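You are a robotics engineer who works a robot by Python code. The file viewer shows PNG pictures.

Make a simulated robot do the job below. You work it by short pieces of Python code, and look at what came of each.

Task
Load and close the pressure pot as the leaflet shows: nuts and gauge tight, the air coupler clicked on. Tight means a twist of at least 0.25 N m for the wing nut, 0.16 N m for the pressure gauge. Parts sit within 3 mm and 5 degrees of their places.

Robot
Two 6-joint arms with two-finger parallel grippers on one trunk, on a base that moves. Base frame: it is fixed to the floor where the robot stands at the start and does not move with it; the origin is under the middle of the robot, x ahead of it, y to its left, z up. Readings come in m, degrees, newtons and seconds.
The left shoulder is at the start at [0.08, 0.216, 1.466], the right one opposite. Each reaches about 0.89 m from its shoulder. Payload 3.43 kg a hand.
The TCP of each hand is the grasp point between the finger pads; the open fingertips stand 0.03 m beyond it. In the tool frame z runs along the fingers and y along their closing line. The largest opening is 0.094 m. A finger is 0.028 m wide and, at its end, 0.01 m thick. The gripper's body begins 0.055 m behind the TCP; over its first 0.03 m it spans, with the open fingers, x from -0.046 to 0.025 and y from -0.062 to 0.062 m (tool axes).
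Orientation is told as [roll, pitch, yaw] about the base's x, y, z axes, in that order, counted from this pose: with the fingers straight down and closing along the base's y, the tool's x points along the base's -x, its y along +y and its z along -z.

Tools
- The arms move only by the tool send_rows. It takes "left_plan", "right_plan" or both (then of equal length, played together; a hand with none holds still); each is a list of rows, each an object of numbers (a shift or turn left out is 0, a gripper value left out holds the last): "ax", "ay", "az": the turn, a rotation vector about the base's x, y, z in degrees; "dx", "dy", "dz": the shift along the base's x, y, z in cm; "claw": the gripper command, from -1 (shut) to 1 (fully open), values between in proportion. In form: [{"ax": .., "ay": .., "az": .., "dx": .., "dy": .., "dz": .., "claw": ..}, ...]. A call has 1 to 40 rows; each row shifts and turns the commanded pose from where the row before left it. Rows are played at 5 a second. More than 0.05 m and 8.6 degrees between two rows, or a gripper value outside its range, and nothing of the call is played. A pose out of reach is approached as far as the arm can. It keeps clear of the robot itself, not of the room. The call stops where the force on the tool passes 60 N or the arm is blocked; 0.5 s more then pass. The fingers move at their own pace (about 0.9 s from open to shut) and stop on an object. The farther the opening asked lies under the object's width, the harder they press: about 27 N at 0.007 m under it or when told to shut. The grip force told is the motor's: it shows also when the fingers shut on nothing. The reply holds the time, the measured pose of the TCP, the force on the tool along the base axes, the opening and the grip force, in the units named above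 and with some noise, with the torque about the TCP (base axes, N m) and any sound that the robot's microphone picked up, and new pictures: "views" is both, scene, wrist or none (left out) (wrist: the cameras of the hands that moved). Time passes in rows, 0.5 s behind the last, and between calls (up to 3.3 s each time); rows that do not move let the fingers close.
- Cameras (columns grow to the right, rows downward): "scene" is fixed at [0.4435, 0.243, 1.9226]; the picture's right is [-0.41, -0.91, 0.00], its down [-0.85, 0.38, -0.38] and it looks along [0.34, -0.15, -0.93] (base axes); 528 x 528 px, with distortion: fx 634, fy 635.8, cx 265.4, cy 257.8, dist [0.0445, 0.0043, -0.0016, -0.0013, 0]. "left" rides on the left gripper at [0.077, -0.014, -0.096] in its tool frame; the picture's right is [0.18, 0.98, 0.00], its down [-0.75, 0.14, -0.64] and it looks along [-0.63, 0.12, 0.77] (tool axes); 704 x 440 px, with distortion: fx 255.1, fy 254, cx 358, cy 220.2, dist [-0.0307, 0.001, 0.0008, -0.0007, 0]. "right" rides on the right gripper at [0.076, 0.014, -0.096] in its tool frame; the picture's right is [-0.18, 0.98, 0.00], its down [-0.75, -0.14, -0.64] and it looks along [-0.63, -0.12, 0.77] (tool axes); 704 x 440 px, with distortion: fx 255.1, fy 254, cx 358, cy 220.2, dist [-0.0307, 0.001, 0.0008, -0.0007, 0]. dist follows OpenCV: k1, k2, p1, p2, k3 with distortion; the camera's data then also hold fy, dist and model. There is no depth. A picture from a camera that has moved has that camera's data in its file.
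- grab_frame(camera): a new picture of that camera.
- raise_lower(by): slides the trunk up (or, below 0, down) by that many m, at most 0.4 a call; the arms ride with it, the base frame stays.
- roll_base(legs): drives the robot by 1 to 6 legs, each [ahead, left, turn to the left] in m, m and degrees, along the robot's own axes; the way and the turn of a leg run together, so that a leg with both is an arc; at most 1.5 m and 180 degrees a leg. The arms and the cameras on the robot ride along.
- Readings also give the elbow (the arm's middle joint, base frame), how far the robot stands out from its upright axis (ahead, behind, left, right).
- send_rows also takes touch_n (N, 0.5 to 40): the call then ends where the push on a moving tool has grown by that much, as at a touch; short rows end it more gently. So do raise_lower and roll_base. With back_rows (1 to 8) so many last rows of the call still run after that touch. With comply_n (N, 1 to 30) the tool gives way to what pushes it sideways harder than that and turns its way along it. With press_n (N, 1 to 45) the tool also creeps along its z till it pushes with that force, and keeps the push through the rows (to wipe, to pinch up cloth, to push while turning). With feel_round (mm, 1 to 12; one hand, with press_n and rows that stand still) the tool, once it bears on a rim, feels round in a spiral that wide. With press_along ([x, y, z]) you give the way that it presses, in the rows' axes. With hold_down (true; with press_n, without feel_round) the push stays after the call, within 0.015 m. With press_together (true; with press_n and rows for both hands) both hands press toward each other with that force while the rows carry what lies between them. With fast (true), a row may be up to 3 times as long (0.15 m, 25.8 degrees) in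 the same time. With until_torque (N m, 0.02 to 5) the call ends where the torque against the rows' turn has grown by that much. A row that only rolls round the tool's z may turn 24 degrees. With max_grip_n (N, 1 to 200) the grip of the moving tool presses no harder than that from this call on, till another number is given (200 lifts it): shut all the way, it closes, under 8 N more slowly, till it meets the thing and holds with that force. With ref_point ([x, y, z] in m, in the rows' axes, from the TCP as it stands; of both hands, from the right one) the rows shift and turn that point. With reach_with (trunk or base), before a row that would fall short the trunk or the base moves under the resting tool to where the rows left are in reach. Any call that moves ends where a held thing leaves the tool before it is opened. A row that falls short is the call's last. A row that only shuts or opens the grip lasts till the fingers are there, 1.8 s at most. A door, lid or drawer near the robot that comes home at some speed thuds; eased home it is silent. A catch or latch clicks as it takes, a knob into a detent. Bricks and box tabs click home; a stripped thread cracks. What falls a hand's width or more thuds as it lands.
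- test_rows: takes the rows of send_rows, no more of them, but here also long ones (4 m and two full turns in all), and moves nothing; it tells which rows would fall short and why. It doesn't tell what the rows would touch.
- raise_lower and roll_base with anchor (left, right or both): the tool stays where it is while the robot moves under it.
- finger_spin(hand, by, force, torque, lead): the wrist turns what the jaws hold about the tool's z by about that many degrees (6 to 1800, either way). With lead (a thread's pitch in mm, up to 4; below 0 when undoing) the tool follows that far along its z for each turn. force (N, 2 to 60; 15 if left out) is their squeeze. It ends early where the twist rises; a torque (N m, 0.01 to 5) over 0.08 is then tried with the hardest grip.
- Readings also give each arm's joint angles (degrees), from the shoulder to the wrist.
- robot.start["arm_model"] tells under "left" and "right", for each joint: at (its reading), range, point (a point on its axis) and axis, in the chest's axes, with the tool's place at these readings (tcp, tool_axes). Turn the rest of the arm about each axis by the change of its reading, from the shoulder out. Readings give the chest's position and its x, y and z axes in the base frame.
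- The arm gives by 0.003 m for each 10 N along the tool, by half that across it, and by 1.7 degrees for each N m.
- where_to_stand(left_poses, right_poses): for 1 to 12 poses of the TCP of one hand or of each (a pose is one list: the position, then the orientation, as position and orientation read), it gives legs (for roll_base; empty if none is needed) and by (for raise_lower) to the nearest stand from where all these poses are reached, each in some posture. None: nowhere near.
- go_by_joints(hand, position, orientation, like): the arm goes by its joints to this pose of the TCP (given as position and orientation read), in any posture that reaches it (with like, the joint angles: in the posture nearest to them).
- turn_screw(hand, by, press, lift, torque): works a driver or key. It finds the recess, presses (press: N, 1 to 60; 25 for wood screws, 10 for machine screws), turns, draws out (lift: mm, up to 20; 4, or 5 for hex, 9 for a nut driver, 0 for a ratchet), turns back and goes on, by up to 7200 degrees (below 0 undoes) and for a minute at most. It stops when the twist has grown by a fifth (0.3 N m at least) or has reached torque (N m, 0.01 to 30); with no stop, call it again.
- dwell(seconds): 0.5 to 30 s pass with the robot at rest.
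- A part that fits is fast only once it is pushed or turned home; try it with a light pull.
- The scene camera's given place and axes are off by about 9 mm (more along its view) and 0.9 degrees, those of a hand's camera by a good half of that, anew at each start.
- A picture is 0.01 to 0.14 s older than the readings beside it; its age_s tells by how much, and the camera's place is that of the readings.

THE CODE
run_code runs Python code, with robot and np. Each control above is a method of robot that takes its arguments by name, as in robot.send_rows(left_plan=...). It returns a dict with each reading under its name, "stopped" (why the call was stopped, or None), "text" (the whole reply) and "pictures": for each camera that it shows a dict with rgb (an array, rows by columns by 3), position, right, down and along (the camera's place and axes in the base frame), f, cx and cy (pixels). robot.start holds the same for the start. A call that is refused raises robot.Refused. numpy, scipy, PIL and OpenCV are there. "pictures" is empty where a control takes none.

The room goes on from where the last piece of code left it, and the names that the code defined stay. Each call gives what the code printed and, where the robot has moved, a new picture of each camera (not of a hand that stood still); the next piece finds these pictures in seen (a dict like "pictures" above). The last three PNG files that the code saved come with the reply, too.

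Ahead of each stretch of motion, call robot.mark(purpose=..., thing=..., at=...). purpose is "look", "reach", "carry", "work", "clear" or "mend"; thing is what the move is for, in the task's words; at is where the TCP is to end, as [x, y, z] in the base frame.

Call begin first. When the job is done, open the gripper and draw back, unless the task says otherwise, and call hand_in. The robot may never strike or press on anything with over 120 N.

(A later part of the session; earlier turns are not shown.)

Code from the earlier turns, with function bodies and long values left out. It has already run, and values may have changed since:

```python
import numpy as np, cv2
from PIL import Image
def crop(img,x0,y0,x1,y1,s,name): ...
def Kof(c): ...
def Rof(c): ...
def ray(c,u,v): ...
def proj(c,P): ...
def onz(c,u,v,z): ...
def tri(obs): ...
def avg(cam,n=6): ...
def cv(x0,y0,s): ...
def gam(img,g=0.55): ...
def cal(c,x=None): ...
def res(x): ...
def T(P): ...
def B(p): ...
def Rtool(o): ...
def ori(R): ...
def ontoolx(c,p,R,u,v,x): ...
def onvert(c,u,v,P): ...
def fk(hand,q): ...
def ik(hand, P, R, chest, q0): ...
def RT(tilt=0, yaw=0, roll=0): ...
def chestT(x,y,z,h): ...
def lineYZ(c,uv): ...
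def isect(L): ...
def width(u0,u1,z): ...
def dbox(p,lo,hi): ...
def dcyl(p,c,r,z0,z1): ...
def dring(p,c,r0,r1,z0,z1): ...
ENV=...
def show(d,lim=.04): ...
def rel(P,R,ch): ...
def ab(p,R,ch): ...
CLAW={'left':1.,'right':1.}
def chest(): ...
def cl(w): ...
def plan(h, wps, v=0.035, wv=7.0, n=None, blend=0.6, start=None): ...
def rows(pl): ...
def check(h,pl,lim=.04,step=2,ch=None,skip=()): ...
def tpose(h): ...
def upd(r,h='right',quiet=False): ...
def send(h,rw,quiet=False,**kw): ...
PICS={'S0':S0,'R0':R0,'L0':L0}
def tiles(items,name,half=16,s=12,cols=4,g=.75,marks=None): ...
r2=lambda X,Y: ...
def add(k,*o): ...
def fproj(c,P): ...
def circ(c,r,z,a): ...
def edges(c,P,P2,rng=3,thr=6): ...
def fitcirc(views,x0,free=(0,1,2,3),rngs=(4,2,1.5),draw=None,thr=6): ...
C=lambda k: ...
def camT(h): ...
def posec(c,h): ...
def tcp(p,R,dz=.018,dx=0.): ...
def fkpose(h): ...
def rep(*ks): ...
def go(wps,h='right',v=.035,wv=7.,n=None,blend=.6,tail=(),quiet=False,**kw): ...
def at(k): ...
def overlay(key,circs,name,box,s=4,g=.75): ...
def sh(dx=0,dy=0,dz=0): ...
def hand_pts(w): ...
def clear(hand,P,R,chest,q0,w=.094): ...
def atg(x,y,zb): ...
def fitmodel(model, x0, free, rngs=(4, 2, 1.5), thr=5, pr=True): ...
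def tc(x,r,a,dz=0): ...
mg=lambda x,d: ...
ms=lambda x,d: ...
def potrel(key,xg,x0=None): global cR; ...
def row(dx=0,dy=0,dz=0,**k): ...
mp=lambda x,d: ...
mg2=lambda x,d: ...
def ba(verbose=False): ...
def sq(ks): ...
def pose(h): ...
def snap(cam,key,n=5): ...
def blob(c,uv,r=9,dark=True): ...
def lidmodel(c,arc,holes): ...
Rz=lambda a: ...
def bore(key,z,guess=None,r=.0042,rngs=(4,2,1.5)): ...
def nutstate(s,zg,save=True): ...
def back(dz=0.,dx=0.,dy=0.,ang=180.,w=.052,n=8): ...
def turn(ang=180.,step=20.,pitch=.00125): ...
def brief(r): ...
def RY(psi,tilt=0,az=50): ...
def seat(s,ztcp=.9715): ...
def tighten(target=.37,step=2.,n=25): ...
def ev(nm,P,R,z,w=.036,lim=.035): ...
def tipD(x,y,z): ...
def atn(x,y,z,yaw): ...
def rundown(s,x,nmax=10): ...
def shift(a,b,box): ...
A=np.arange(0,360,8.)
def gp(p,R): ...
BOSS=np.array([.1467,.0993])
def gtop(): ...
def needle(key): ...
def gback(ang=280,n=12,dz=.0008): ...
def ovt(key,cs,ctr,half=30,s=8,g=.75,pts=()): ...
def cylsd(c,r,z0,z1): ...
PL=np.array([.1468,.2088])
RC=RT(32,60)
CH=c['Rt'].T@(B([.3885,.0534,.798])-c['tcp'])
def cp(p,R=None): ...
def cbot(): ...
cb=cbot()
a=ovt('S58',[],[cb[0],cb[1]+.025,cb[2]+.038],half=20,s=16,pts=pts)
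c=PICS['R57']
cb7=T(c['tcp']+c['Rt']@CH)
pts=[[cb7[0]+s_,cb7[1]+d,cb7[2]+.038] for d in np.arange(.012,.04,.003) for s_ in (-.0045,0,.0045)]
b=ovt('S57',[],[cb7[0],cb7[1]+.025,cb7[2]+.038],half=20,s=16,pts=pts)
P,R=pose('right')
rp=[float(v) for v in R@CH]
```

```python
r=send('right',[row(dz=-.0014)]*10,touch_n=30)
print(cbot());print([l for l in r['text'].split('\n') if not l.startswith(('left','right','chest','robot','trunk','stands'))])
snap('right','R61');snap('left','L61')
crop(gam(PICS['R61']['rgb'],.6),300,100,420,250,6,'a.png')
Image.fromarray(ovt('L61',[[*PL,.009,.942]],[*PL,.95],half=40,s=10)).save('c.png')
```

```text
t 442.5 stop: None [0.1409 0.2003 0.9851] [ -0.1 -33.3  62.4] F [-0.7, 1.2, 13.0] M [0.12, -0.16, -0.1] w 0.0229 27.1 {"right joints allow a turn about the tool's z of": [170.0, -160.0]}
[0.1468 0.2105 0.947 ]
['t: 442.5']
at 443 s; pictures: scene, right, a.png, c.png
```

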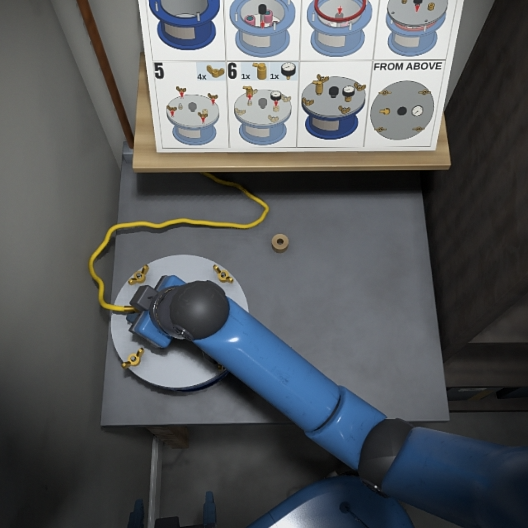

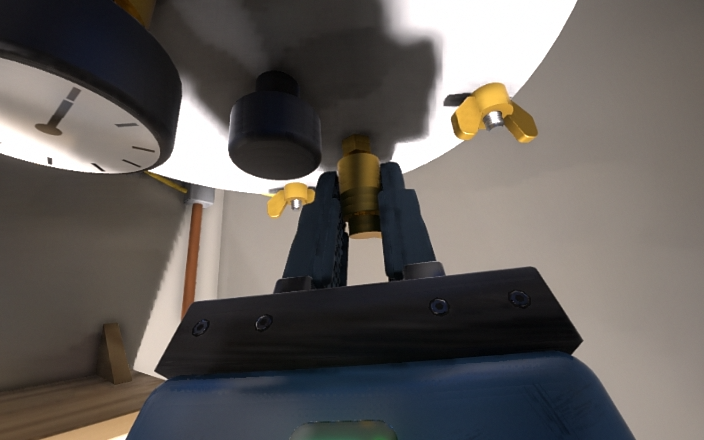

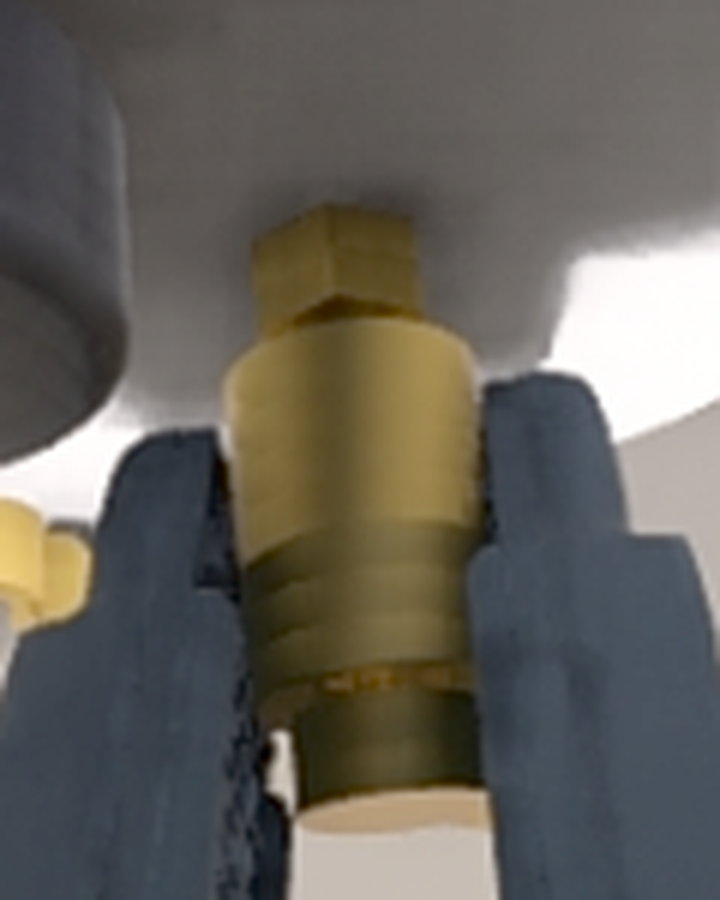

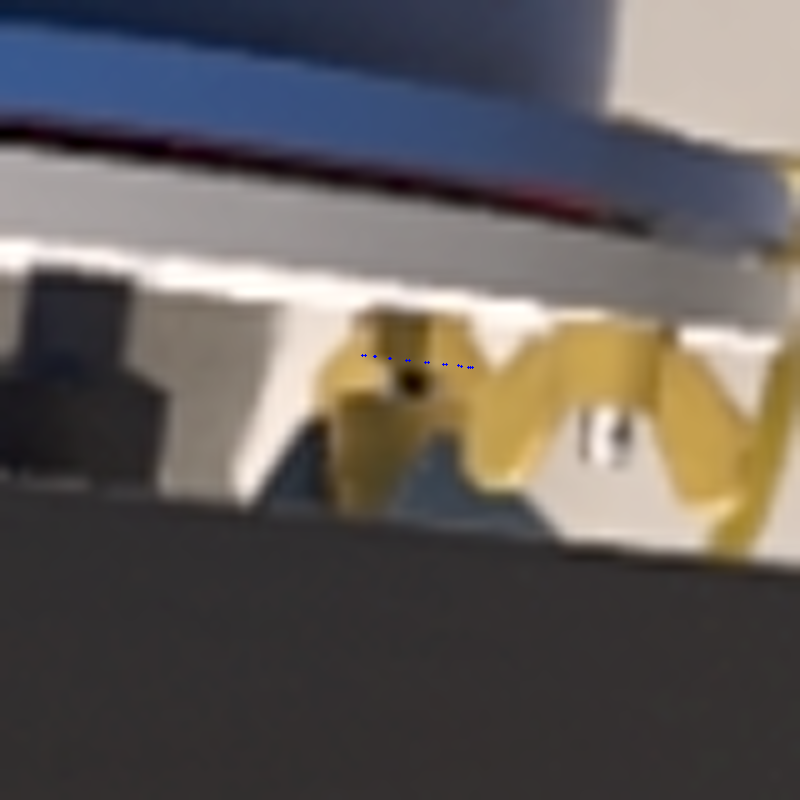

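```python
P,R=pose('right');rp=[float(v) for v in R@CH];a=R[:,1]*1.8/8
r=send('right',[row(dz=-.0015,ax=float(a[0]),ay=float(a[1]),az=float(a[2]))]*8,touch_n=22,ref_point=rp)
print(cbot());print([l for l in r['text'].split('\n') if not l.startswith(('left','right','chest','robot','trunk','stands'))])
snap('right','R62');snap('left','L62')
crop(gam(PICS['R62']['rgb'],.6),300,100,420,250,6,'a.png')
Image.fromarray(ovt('L62',[[*PL,.009,.942]],[*PL,.95],half=40,s=10)).save('c.png')
```

```text
t 444.4 stop: None [0.1415 0.2016 0.9789] [  0.1 -31.8  62.6] F [-2.7, -2.1, 20.2] M [0.11, -0.18, -0.06] w 0.023 27.5 {"right joints allow a turn about the tool's z of": [170.0, -160.0], 'heard': 'snap'}
[0.1467 0.211  0.9405]
['t: 444.4', 'heard: snap']
at 444 s; pictures: scene, right, a.png, c.png
```

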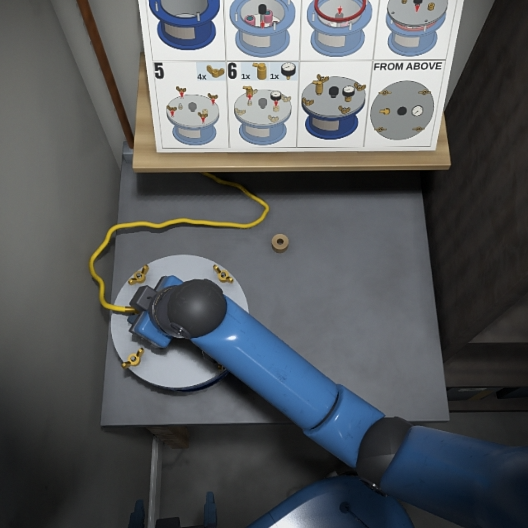

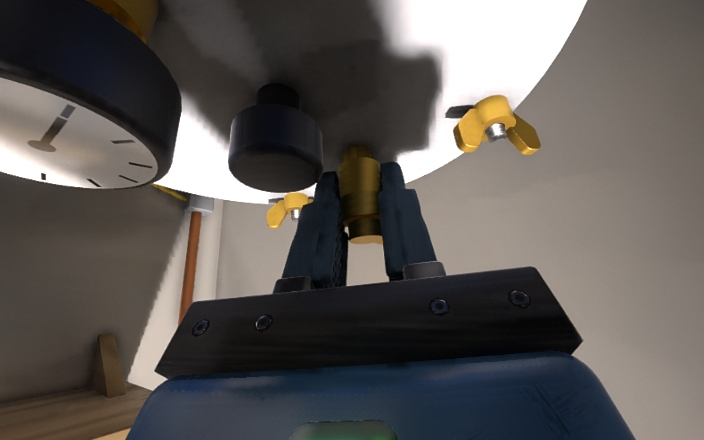

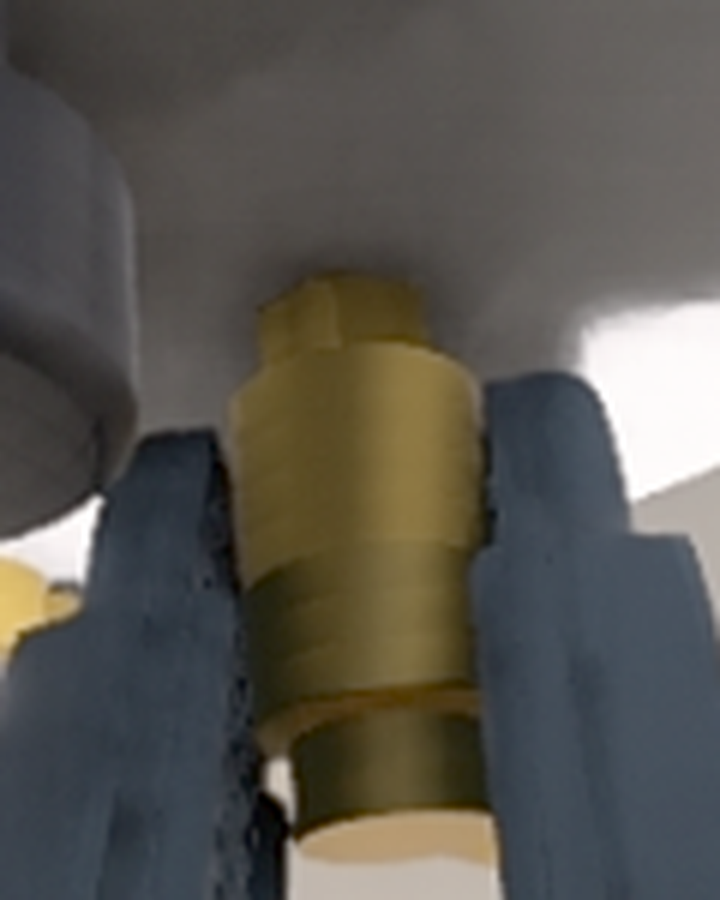

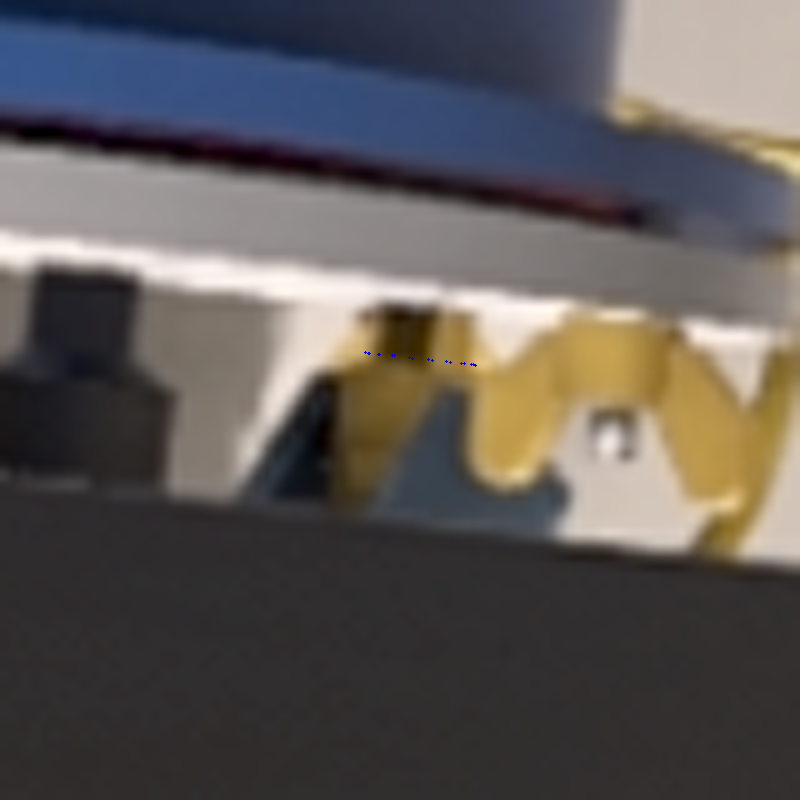

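```python
P,R=pose('right');rp=[float(v) for v in R@CH];a=-R[:,1]*1.8/6
r=send('right',[row(dz=.003,ax=float(a[0]),ay=float(a[1]),az=float(a[2]))]*6,ref_point=rp)
print(cbot());print([l for l in r['text'].split('\n') if not l.startswith(('left','right','chest','robot','trunk','stands'))])
snap('right','R63');snap('left','L63');snap('scene','S63')
crop(gam(PICS['R63']['rgb'],.6),300,100,420,250,6,'a.png')
Image.fromarray(ovt('L63',[[*PL,.009,.942]],[*PL,.95],half=40,s=10)).save('c.png')
pts=[[PL[0]+s_,PL[1]+d,.98] for d in np.arange(.012,.04,.003) for s_ in (-.0045,0,.0045)]
Image.fromarray(ovt('S63',[],[PL[0],PL[1]+.025,.98],half=20,s=16,pts=pts)).save('b.png')
```

```text
t 445.9 stop: None [0.142  0.2003 0.979 ] [  0.  -31.6  62.1] F [-1.4, 0.9, -10.3] M [-0.09, 0.13, -0.1] w 0.0225 27.2 {"right joints allow a turn about the tool's z of": [170.0, -160.0]}
[0.1473 0.2095 0.9405]
['t: 445.9']
at 446 s; pictures: scene, left, a.png, c.png, b.png
```

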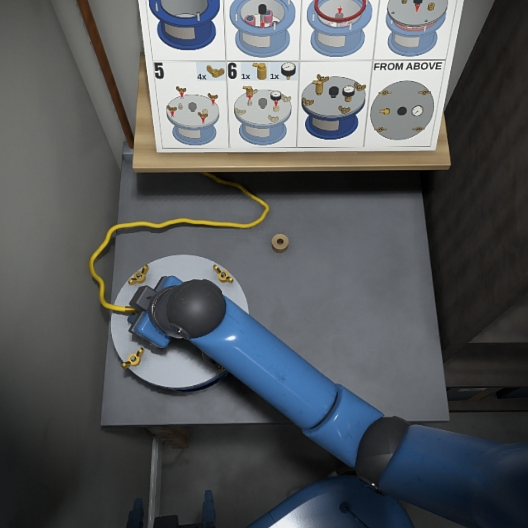

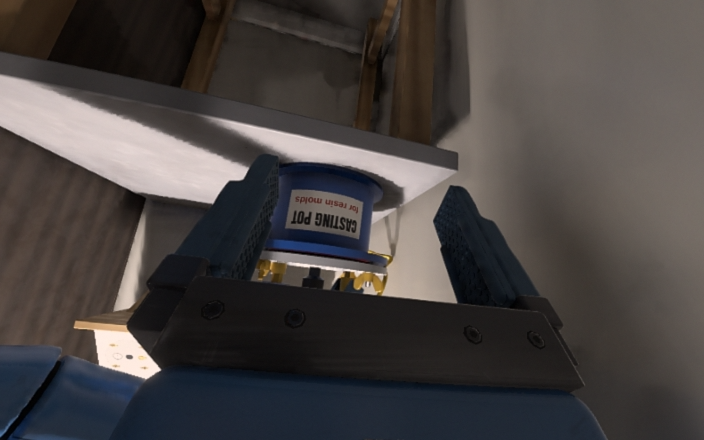

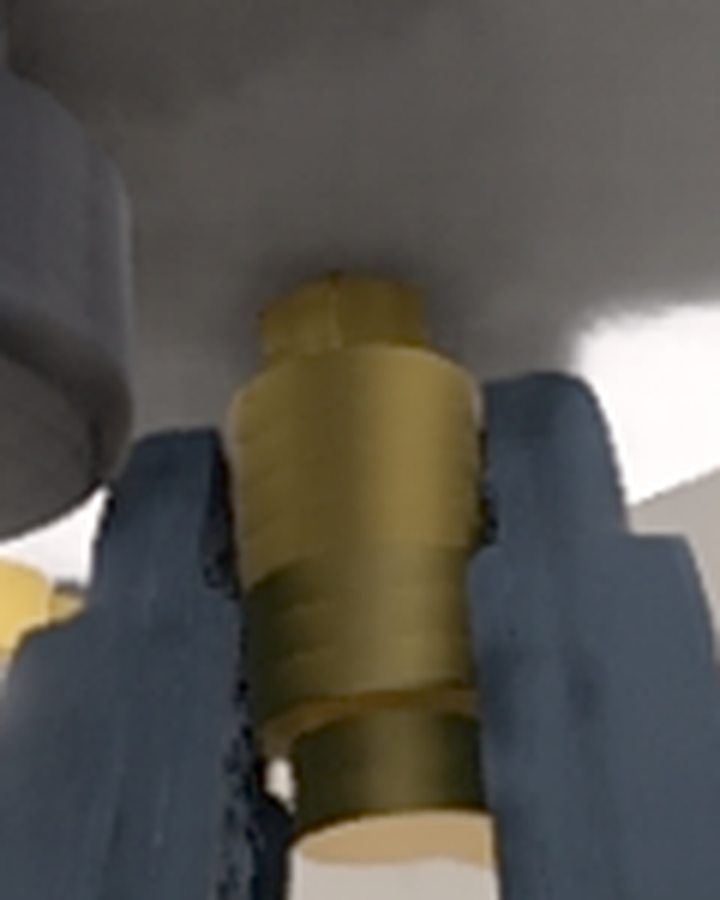

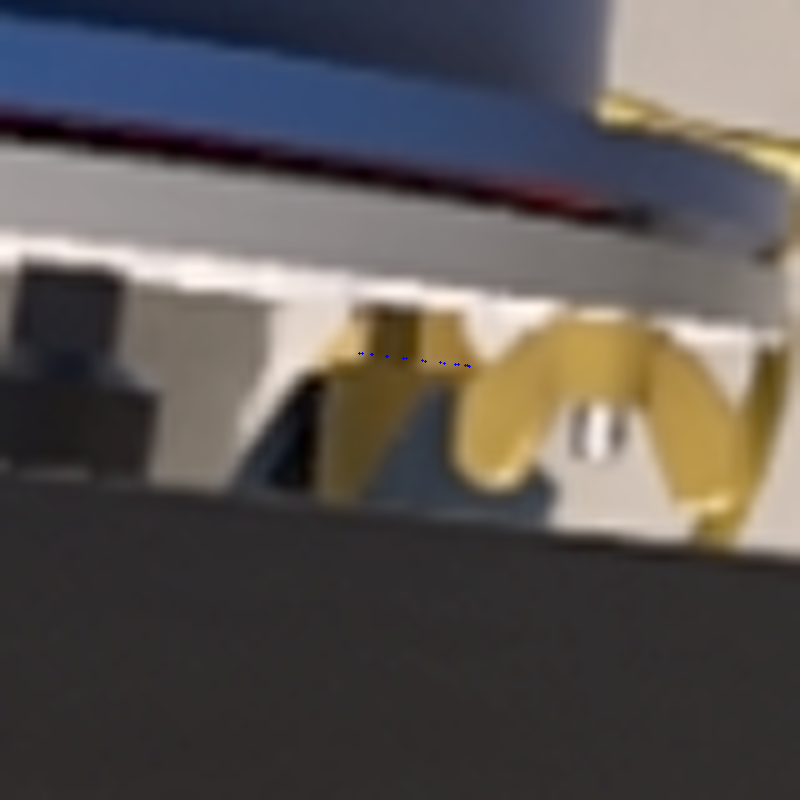

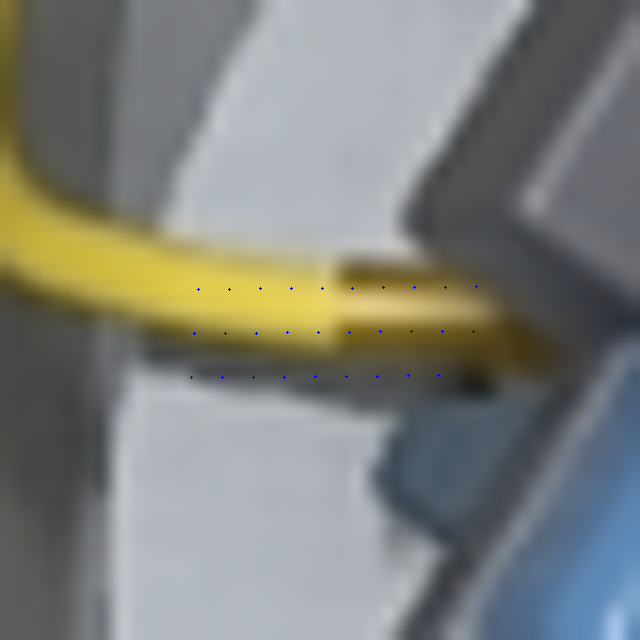

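```python
ENV['coupler']=cylsd(PL,.012,.942,.985)
P,R=pose('right');CLAW['right']=cl(.04)
END=B([.06,-.01,1.09])
pl=plan('right',[(P+sh(-.012,-.021,.06),RC,.044),(END,RT(35,45),.094)],v=.03);check('right',pl,step=1,skip=('hose',))
rw=[row(dz=-.005),dict(claw=cl(.04))]+rows(pl)
tx=robot.test_rows(right_plan=rw)['text'];print(tx)
if 'every row is in reach' in tx:
    robot.mark(purpose='clear',thing='air coupler',at=[float(v) for v in END])
    r=send('right',rw)
    snap('right','R64');snap('left','L64');snap('scene','S64',10)
    crop(gam(PICS['S64']['rgb'],.8),75,235,265,400,6,'a.png')
    Image.fromarray(gam(PICS['R64']['rgb'],.8)).resize((1408,880),Image.LANCZOS).save('b.png')
    crop(gam(PICS['L64']['rgb'],.75),240,150,420,310,5,'c.png')
```

```text
0 [0.142 0.2   0.979] [-23  17   0  97   4 -83  -6] 0.0 {'pot': 0.032, 'studs': 0.036, 'lid': 0.009, 'gauge': 0.032, 'nuts': 0.018, 'coupler': 0.007}
1 [0.141 0.198 0.985] [-24  17   0  99   3 -84  -6] 0.0 {'pot': 0.039, 'studs': 0.036, 'lid': 0.012, 'gauge': 0.037, 'nuts': 0.017, 'coupler': 0.007}
2 [0.137 0.191 1.004] [-24  17   0 102   3 -88  -5] 0.0 {'lid': 0.014, 'nuts': 0.024, 'coupler': 0.008}
3 [0.131 0.181 1.027] [-24  17   0 107   2 -92  -4] 0.0 {'lid': 0.027, 'coupler': 0.025}
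4 [0.124 0.163 1.042] [-23  15   0 113   2 -95  -3] 0.0 {'gauge': 0.04}
5 [0.115 0.139 1.05 ] [-23  12   0 118   1 -98  -1] 0.0 {'gauge': 0.034}
6 [0.106 0.114 1.057] [ -23    9    0  124    0 -100    0] 0.0 {}
7 [0.097 0.089 1.063] [ -22    6    0  129   -1 -102    1] 0.0 {}
8 [0.088 0.064 1.07 ] [ -22    3    0  135   -2 -104    2] 0.0 {}
9 [0.078 0.04  1.077] [ -21    0    0  140   -2 -105    3] 0.0 {}
10 [0.069 0.015 1.083] [ -20   -3    0  144   -3 -107    3] 0.0 {}
11 [ 0.062 -0.004  1.088] [ -19   -5    0  147   -4 -107    4] 4.6 {}
12 [ 0.06 -0.01  1.09] [ -19   -5    0  147   -4 -107    4] 10.7 {}
right hand would fall short: row 13, 14 (row 13: joint 3 at its end (1 is at the shoulder); short by 0.006 m and 0.0 degrees; the last pose is in reach with the trunk moved by 0.05 m; with reach_with the robot looks for a place from which the rows are in reach)
at 446 s; pictures: scene
```

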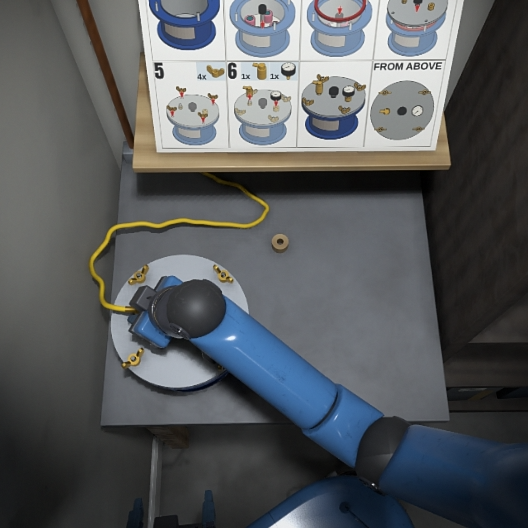

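```python
P,R=pose('right');CLAW['right']=cl(.04)
END=B([.125,-.03,1.08])
pl=plan('right',[(P+sh(-.012,-.021,.062),RC,.044),(END,RT(30,60),.094)],v=.03);check('right',pl,step=2,skip=('hose',))
rw=[row(dz=-.005),dict(claw=cl(.04))]+rows(pl)
tx=robot.test_rows(right_plan=rw)['text'];print(tx)
if 'every row is in reach' in tx:
    robot.mark(purpose='clear',thing='air coupler',at=[float(v) for v in END])
    r=send('right',rw)
    snap('right','R64');snap('left','L64');snap('scene','S64',10)
    crop(gam(PICS['S64']['rgb'],.8),75,235,265,400,6,'a.png')
    Image.fromarray(gam(PICS['R64']['rgb'],.8)).resize((1408,880),Image.LANCZOS).save('b.png')
    crop(gam(PICS['L64']['rgb'],.75),240,150,420,310,5,'c.png')
```

```text
0 [0.142 0.2   0.979] [-23  17   0  97   4 -83  -6] 0.0 {'pot': 0.032, 'studs': 0.036, 'lid': 0.009, 'gauge': 0.032, 'nuts': 0.018, 'coupler': 0.007}
2 [0.137 0.191 1.005] [-24  17   0 102   3 -88  -5] 0.0 {'lid': 0.015, 'nuts': 0.024, 'coupler': 0.009}
4 [0.13  0.161 1.043] [-22  15   0 112   3 -96  -4] 0.0 {'gauge': 0.04}
6 [0.128 0.107 1.054] [ -18   11    0  121    5 -101   -8] 0.0 {'gauge': 0.038}
8 [0.127 0.052 1.065] [ -12    7    0  130    9 -106  -12] 0.0 {}
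10 [ 0.126 -0.003  1.075] [  -4    3    0  137   13 -111  -16] 0.0 {}
12 [ 0.125 -0.03   1.08 ] [   0    2    0  140   15 -114  -19] 0.0 {}
every row is in reach
t 449.4 stop: None [ 0.1234 -0.0298  1.0784] [  0.1 -30.5  60.1] F [0.0, -0.5, 0.4] M [0.02, -0.03, -0.01] w 0.0927 0.0 {"right joints allow a turn about the tool's z of": [190.0, -150.0]}
at 449 s; pictures: scene, right, a.png, b.png, c.png
```

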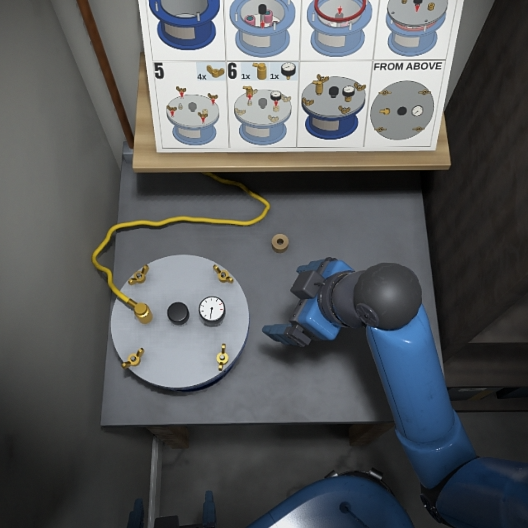

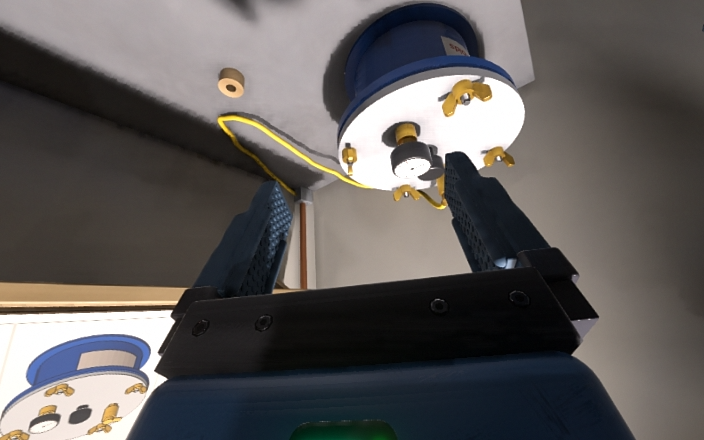

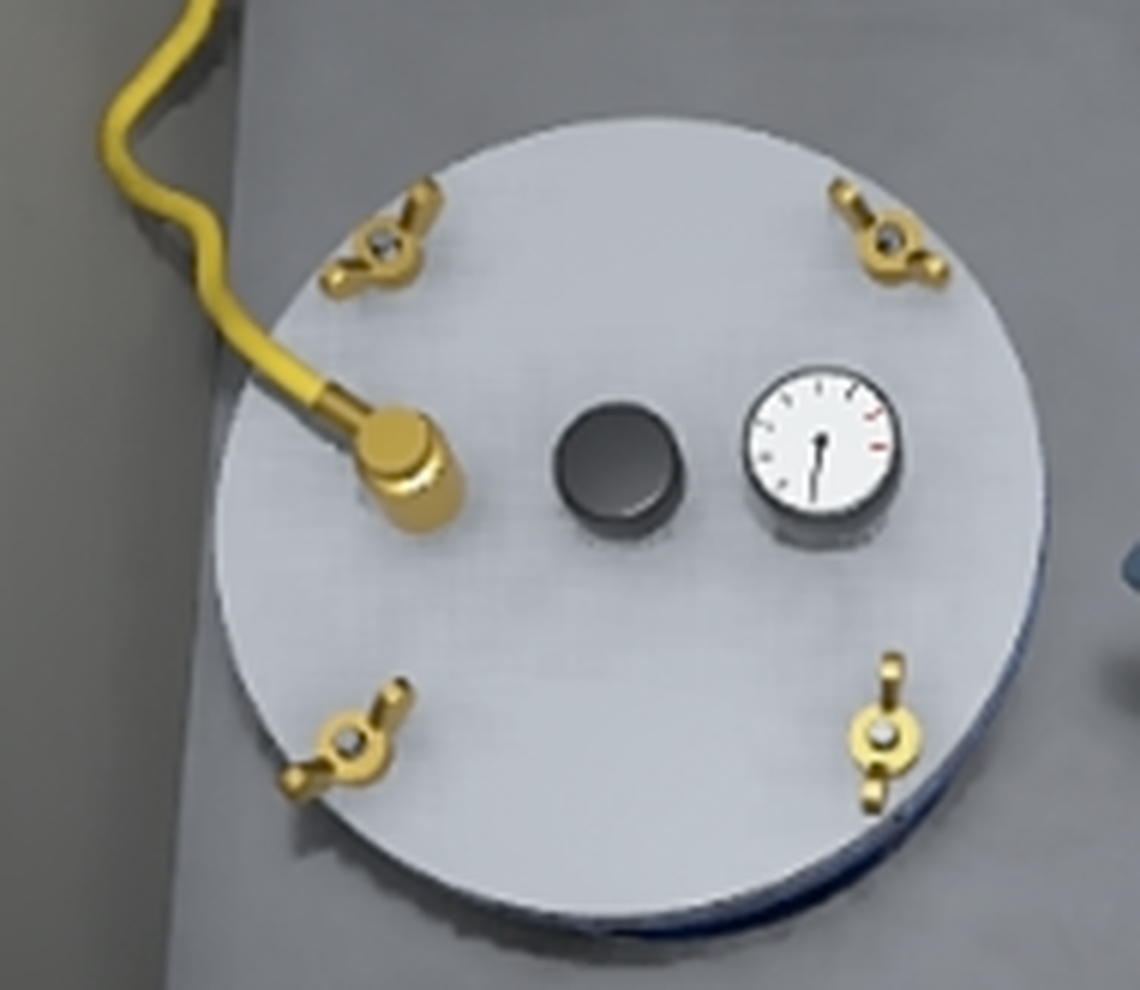

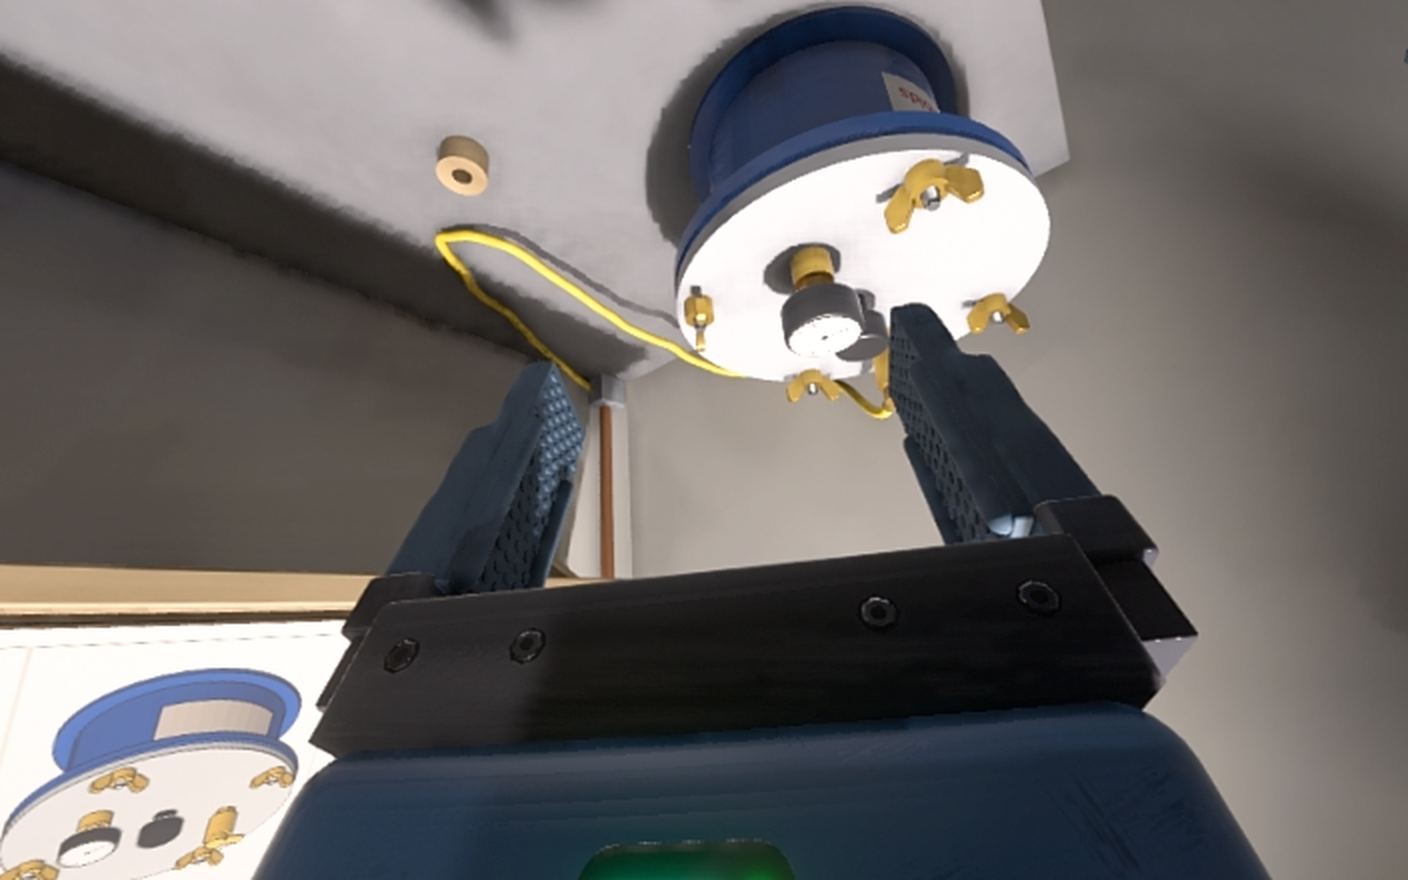

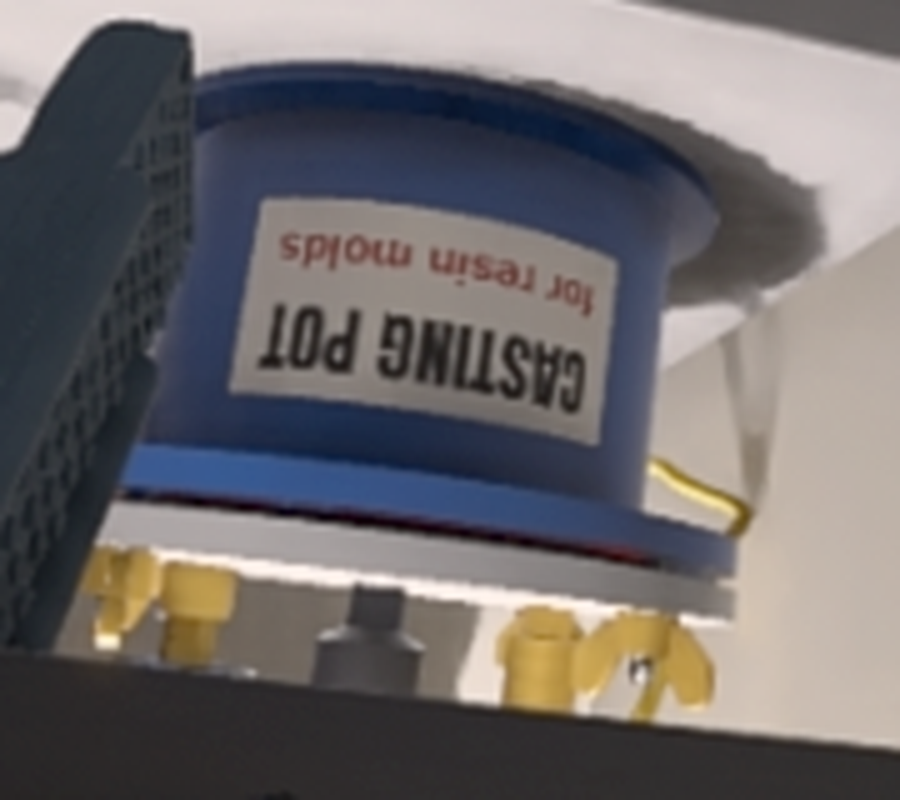

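```python
t=fitcirc([(C('S64'),A)],[*PL,.009,.984],free=(0,1,2),rngs=(2,1.5,1.5))
for k in ('S54','S64'):
    fitcirc([(C(k),np.arange(0,360,3.))],[.147,.1537,.112,.934],free=(0,1));fitcirc([(C(k),A)],[*BOSS,.0188,.984],free=(0,1,2))
cs=[[*PL,.012,.942],[*PL,.012,.972],[*PL,.009,.984]]
Image.fromarray(np.hstack([ovt('S64',cs,[*PL,.965],half=24,s=12),ovt('L64',cs,[*PL,.945],half=24,s=12)])).save('a.png')
Image.fromarray(np.hstack([cv2.resize(gam(PICS[k]['rgb'],.8)[245:400,100:260],None,fx=4,fy=4,interpolation=cv2.INTER_CUBIC) for k in ('S54','S64')])).save('b.png')
```

```text
[0.1483 0.2087 0.0103 0.984 ] n 40 med 0.19
[0.1474 0.1535 0.112  0.934 ] n 119 med 0.19
[0.1475 0.0982 0.0185 0.984 ] n 45 med 0.01
[0.1474 0.1535 0.112  0.934 ] n 119 med 0.11
[0.1475 0.0983 0.0185 0.984 ] n 45 med 0.01
at 449 s; pictures: a.png, b.png
```

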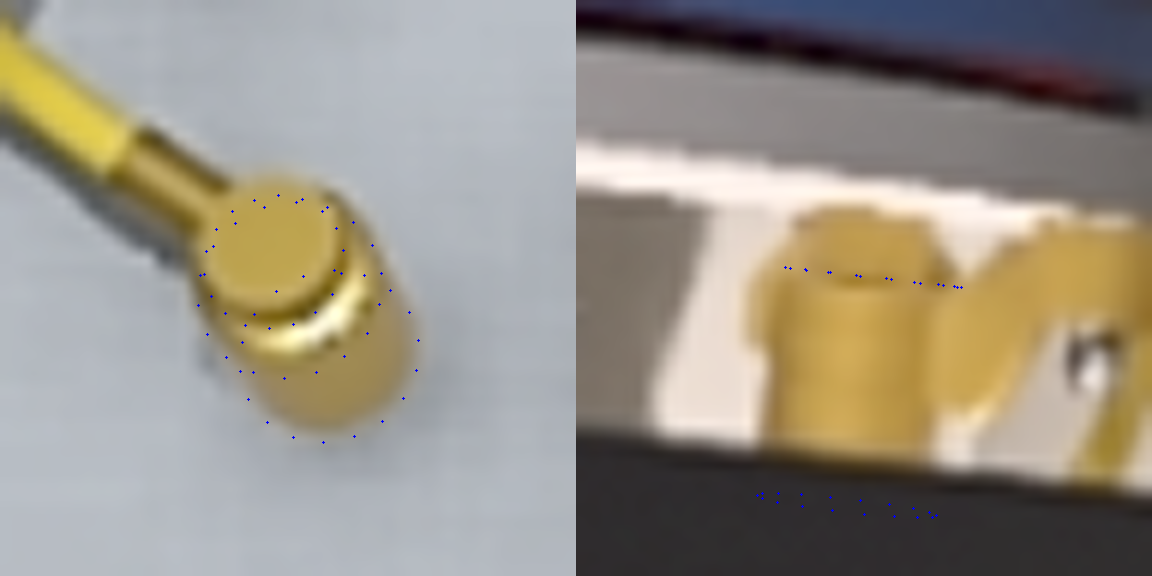

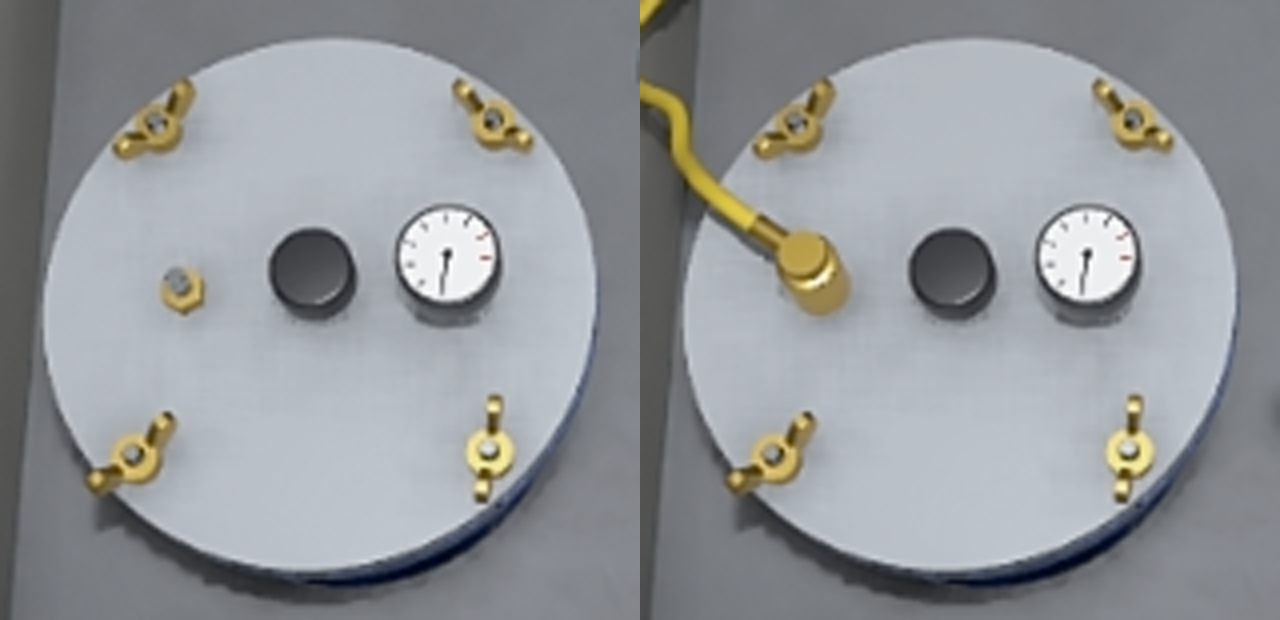

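Request:
hand_in()

```text
Handed in.
```

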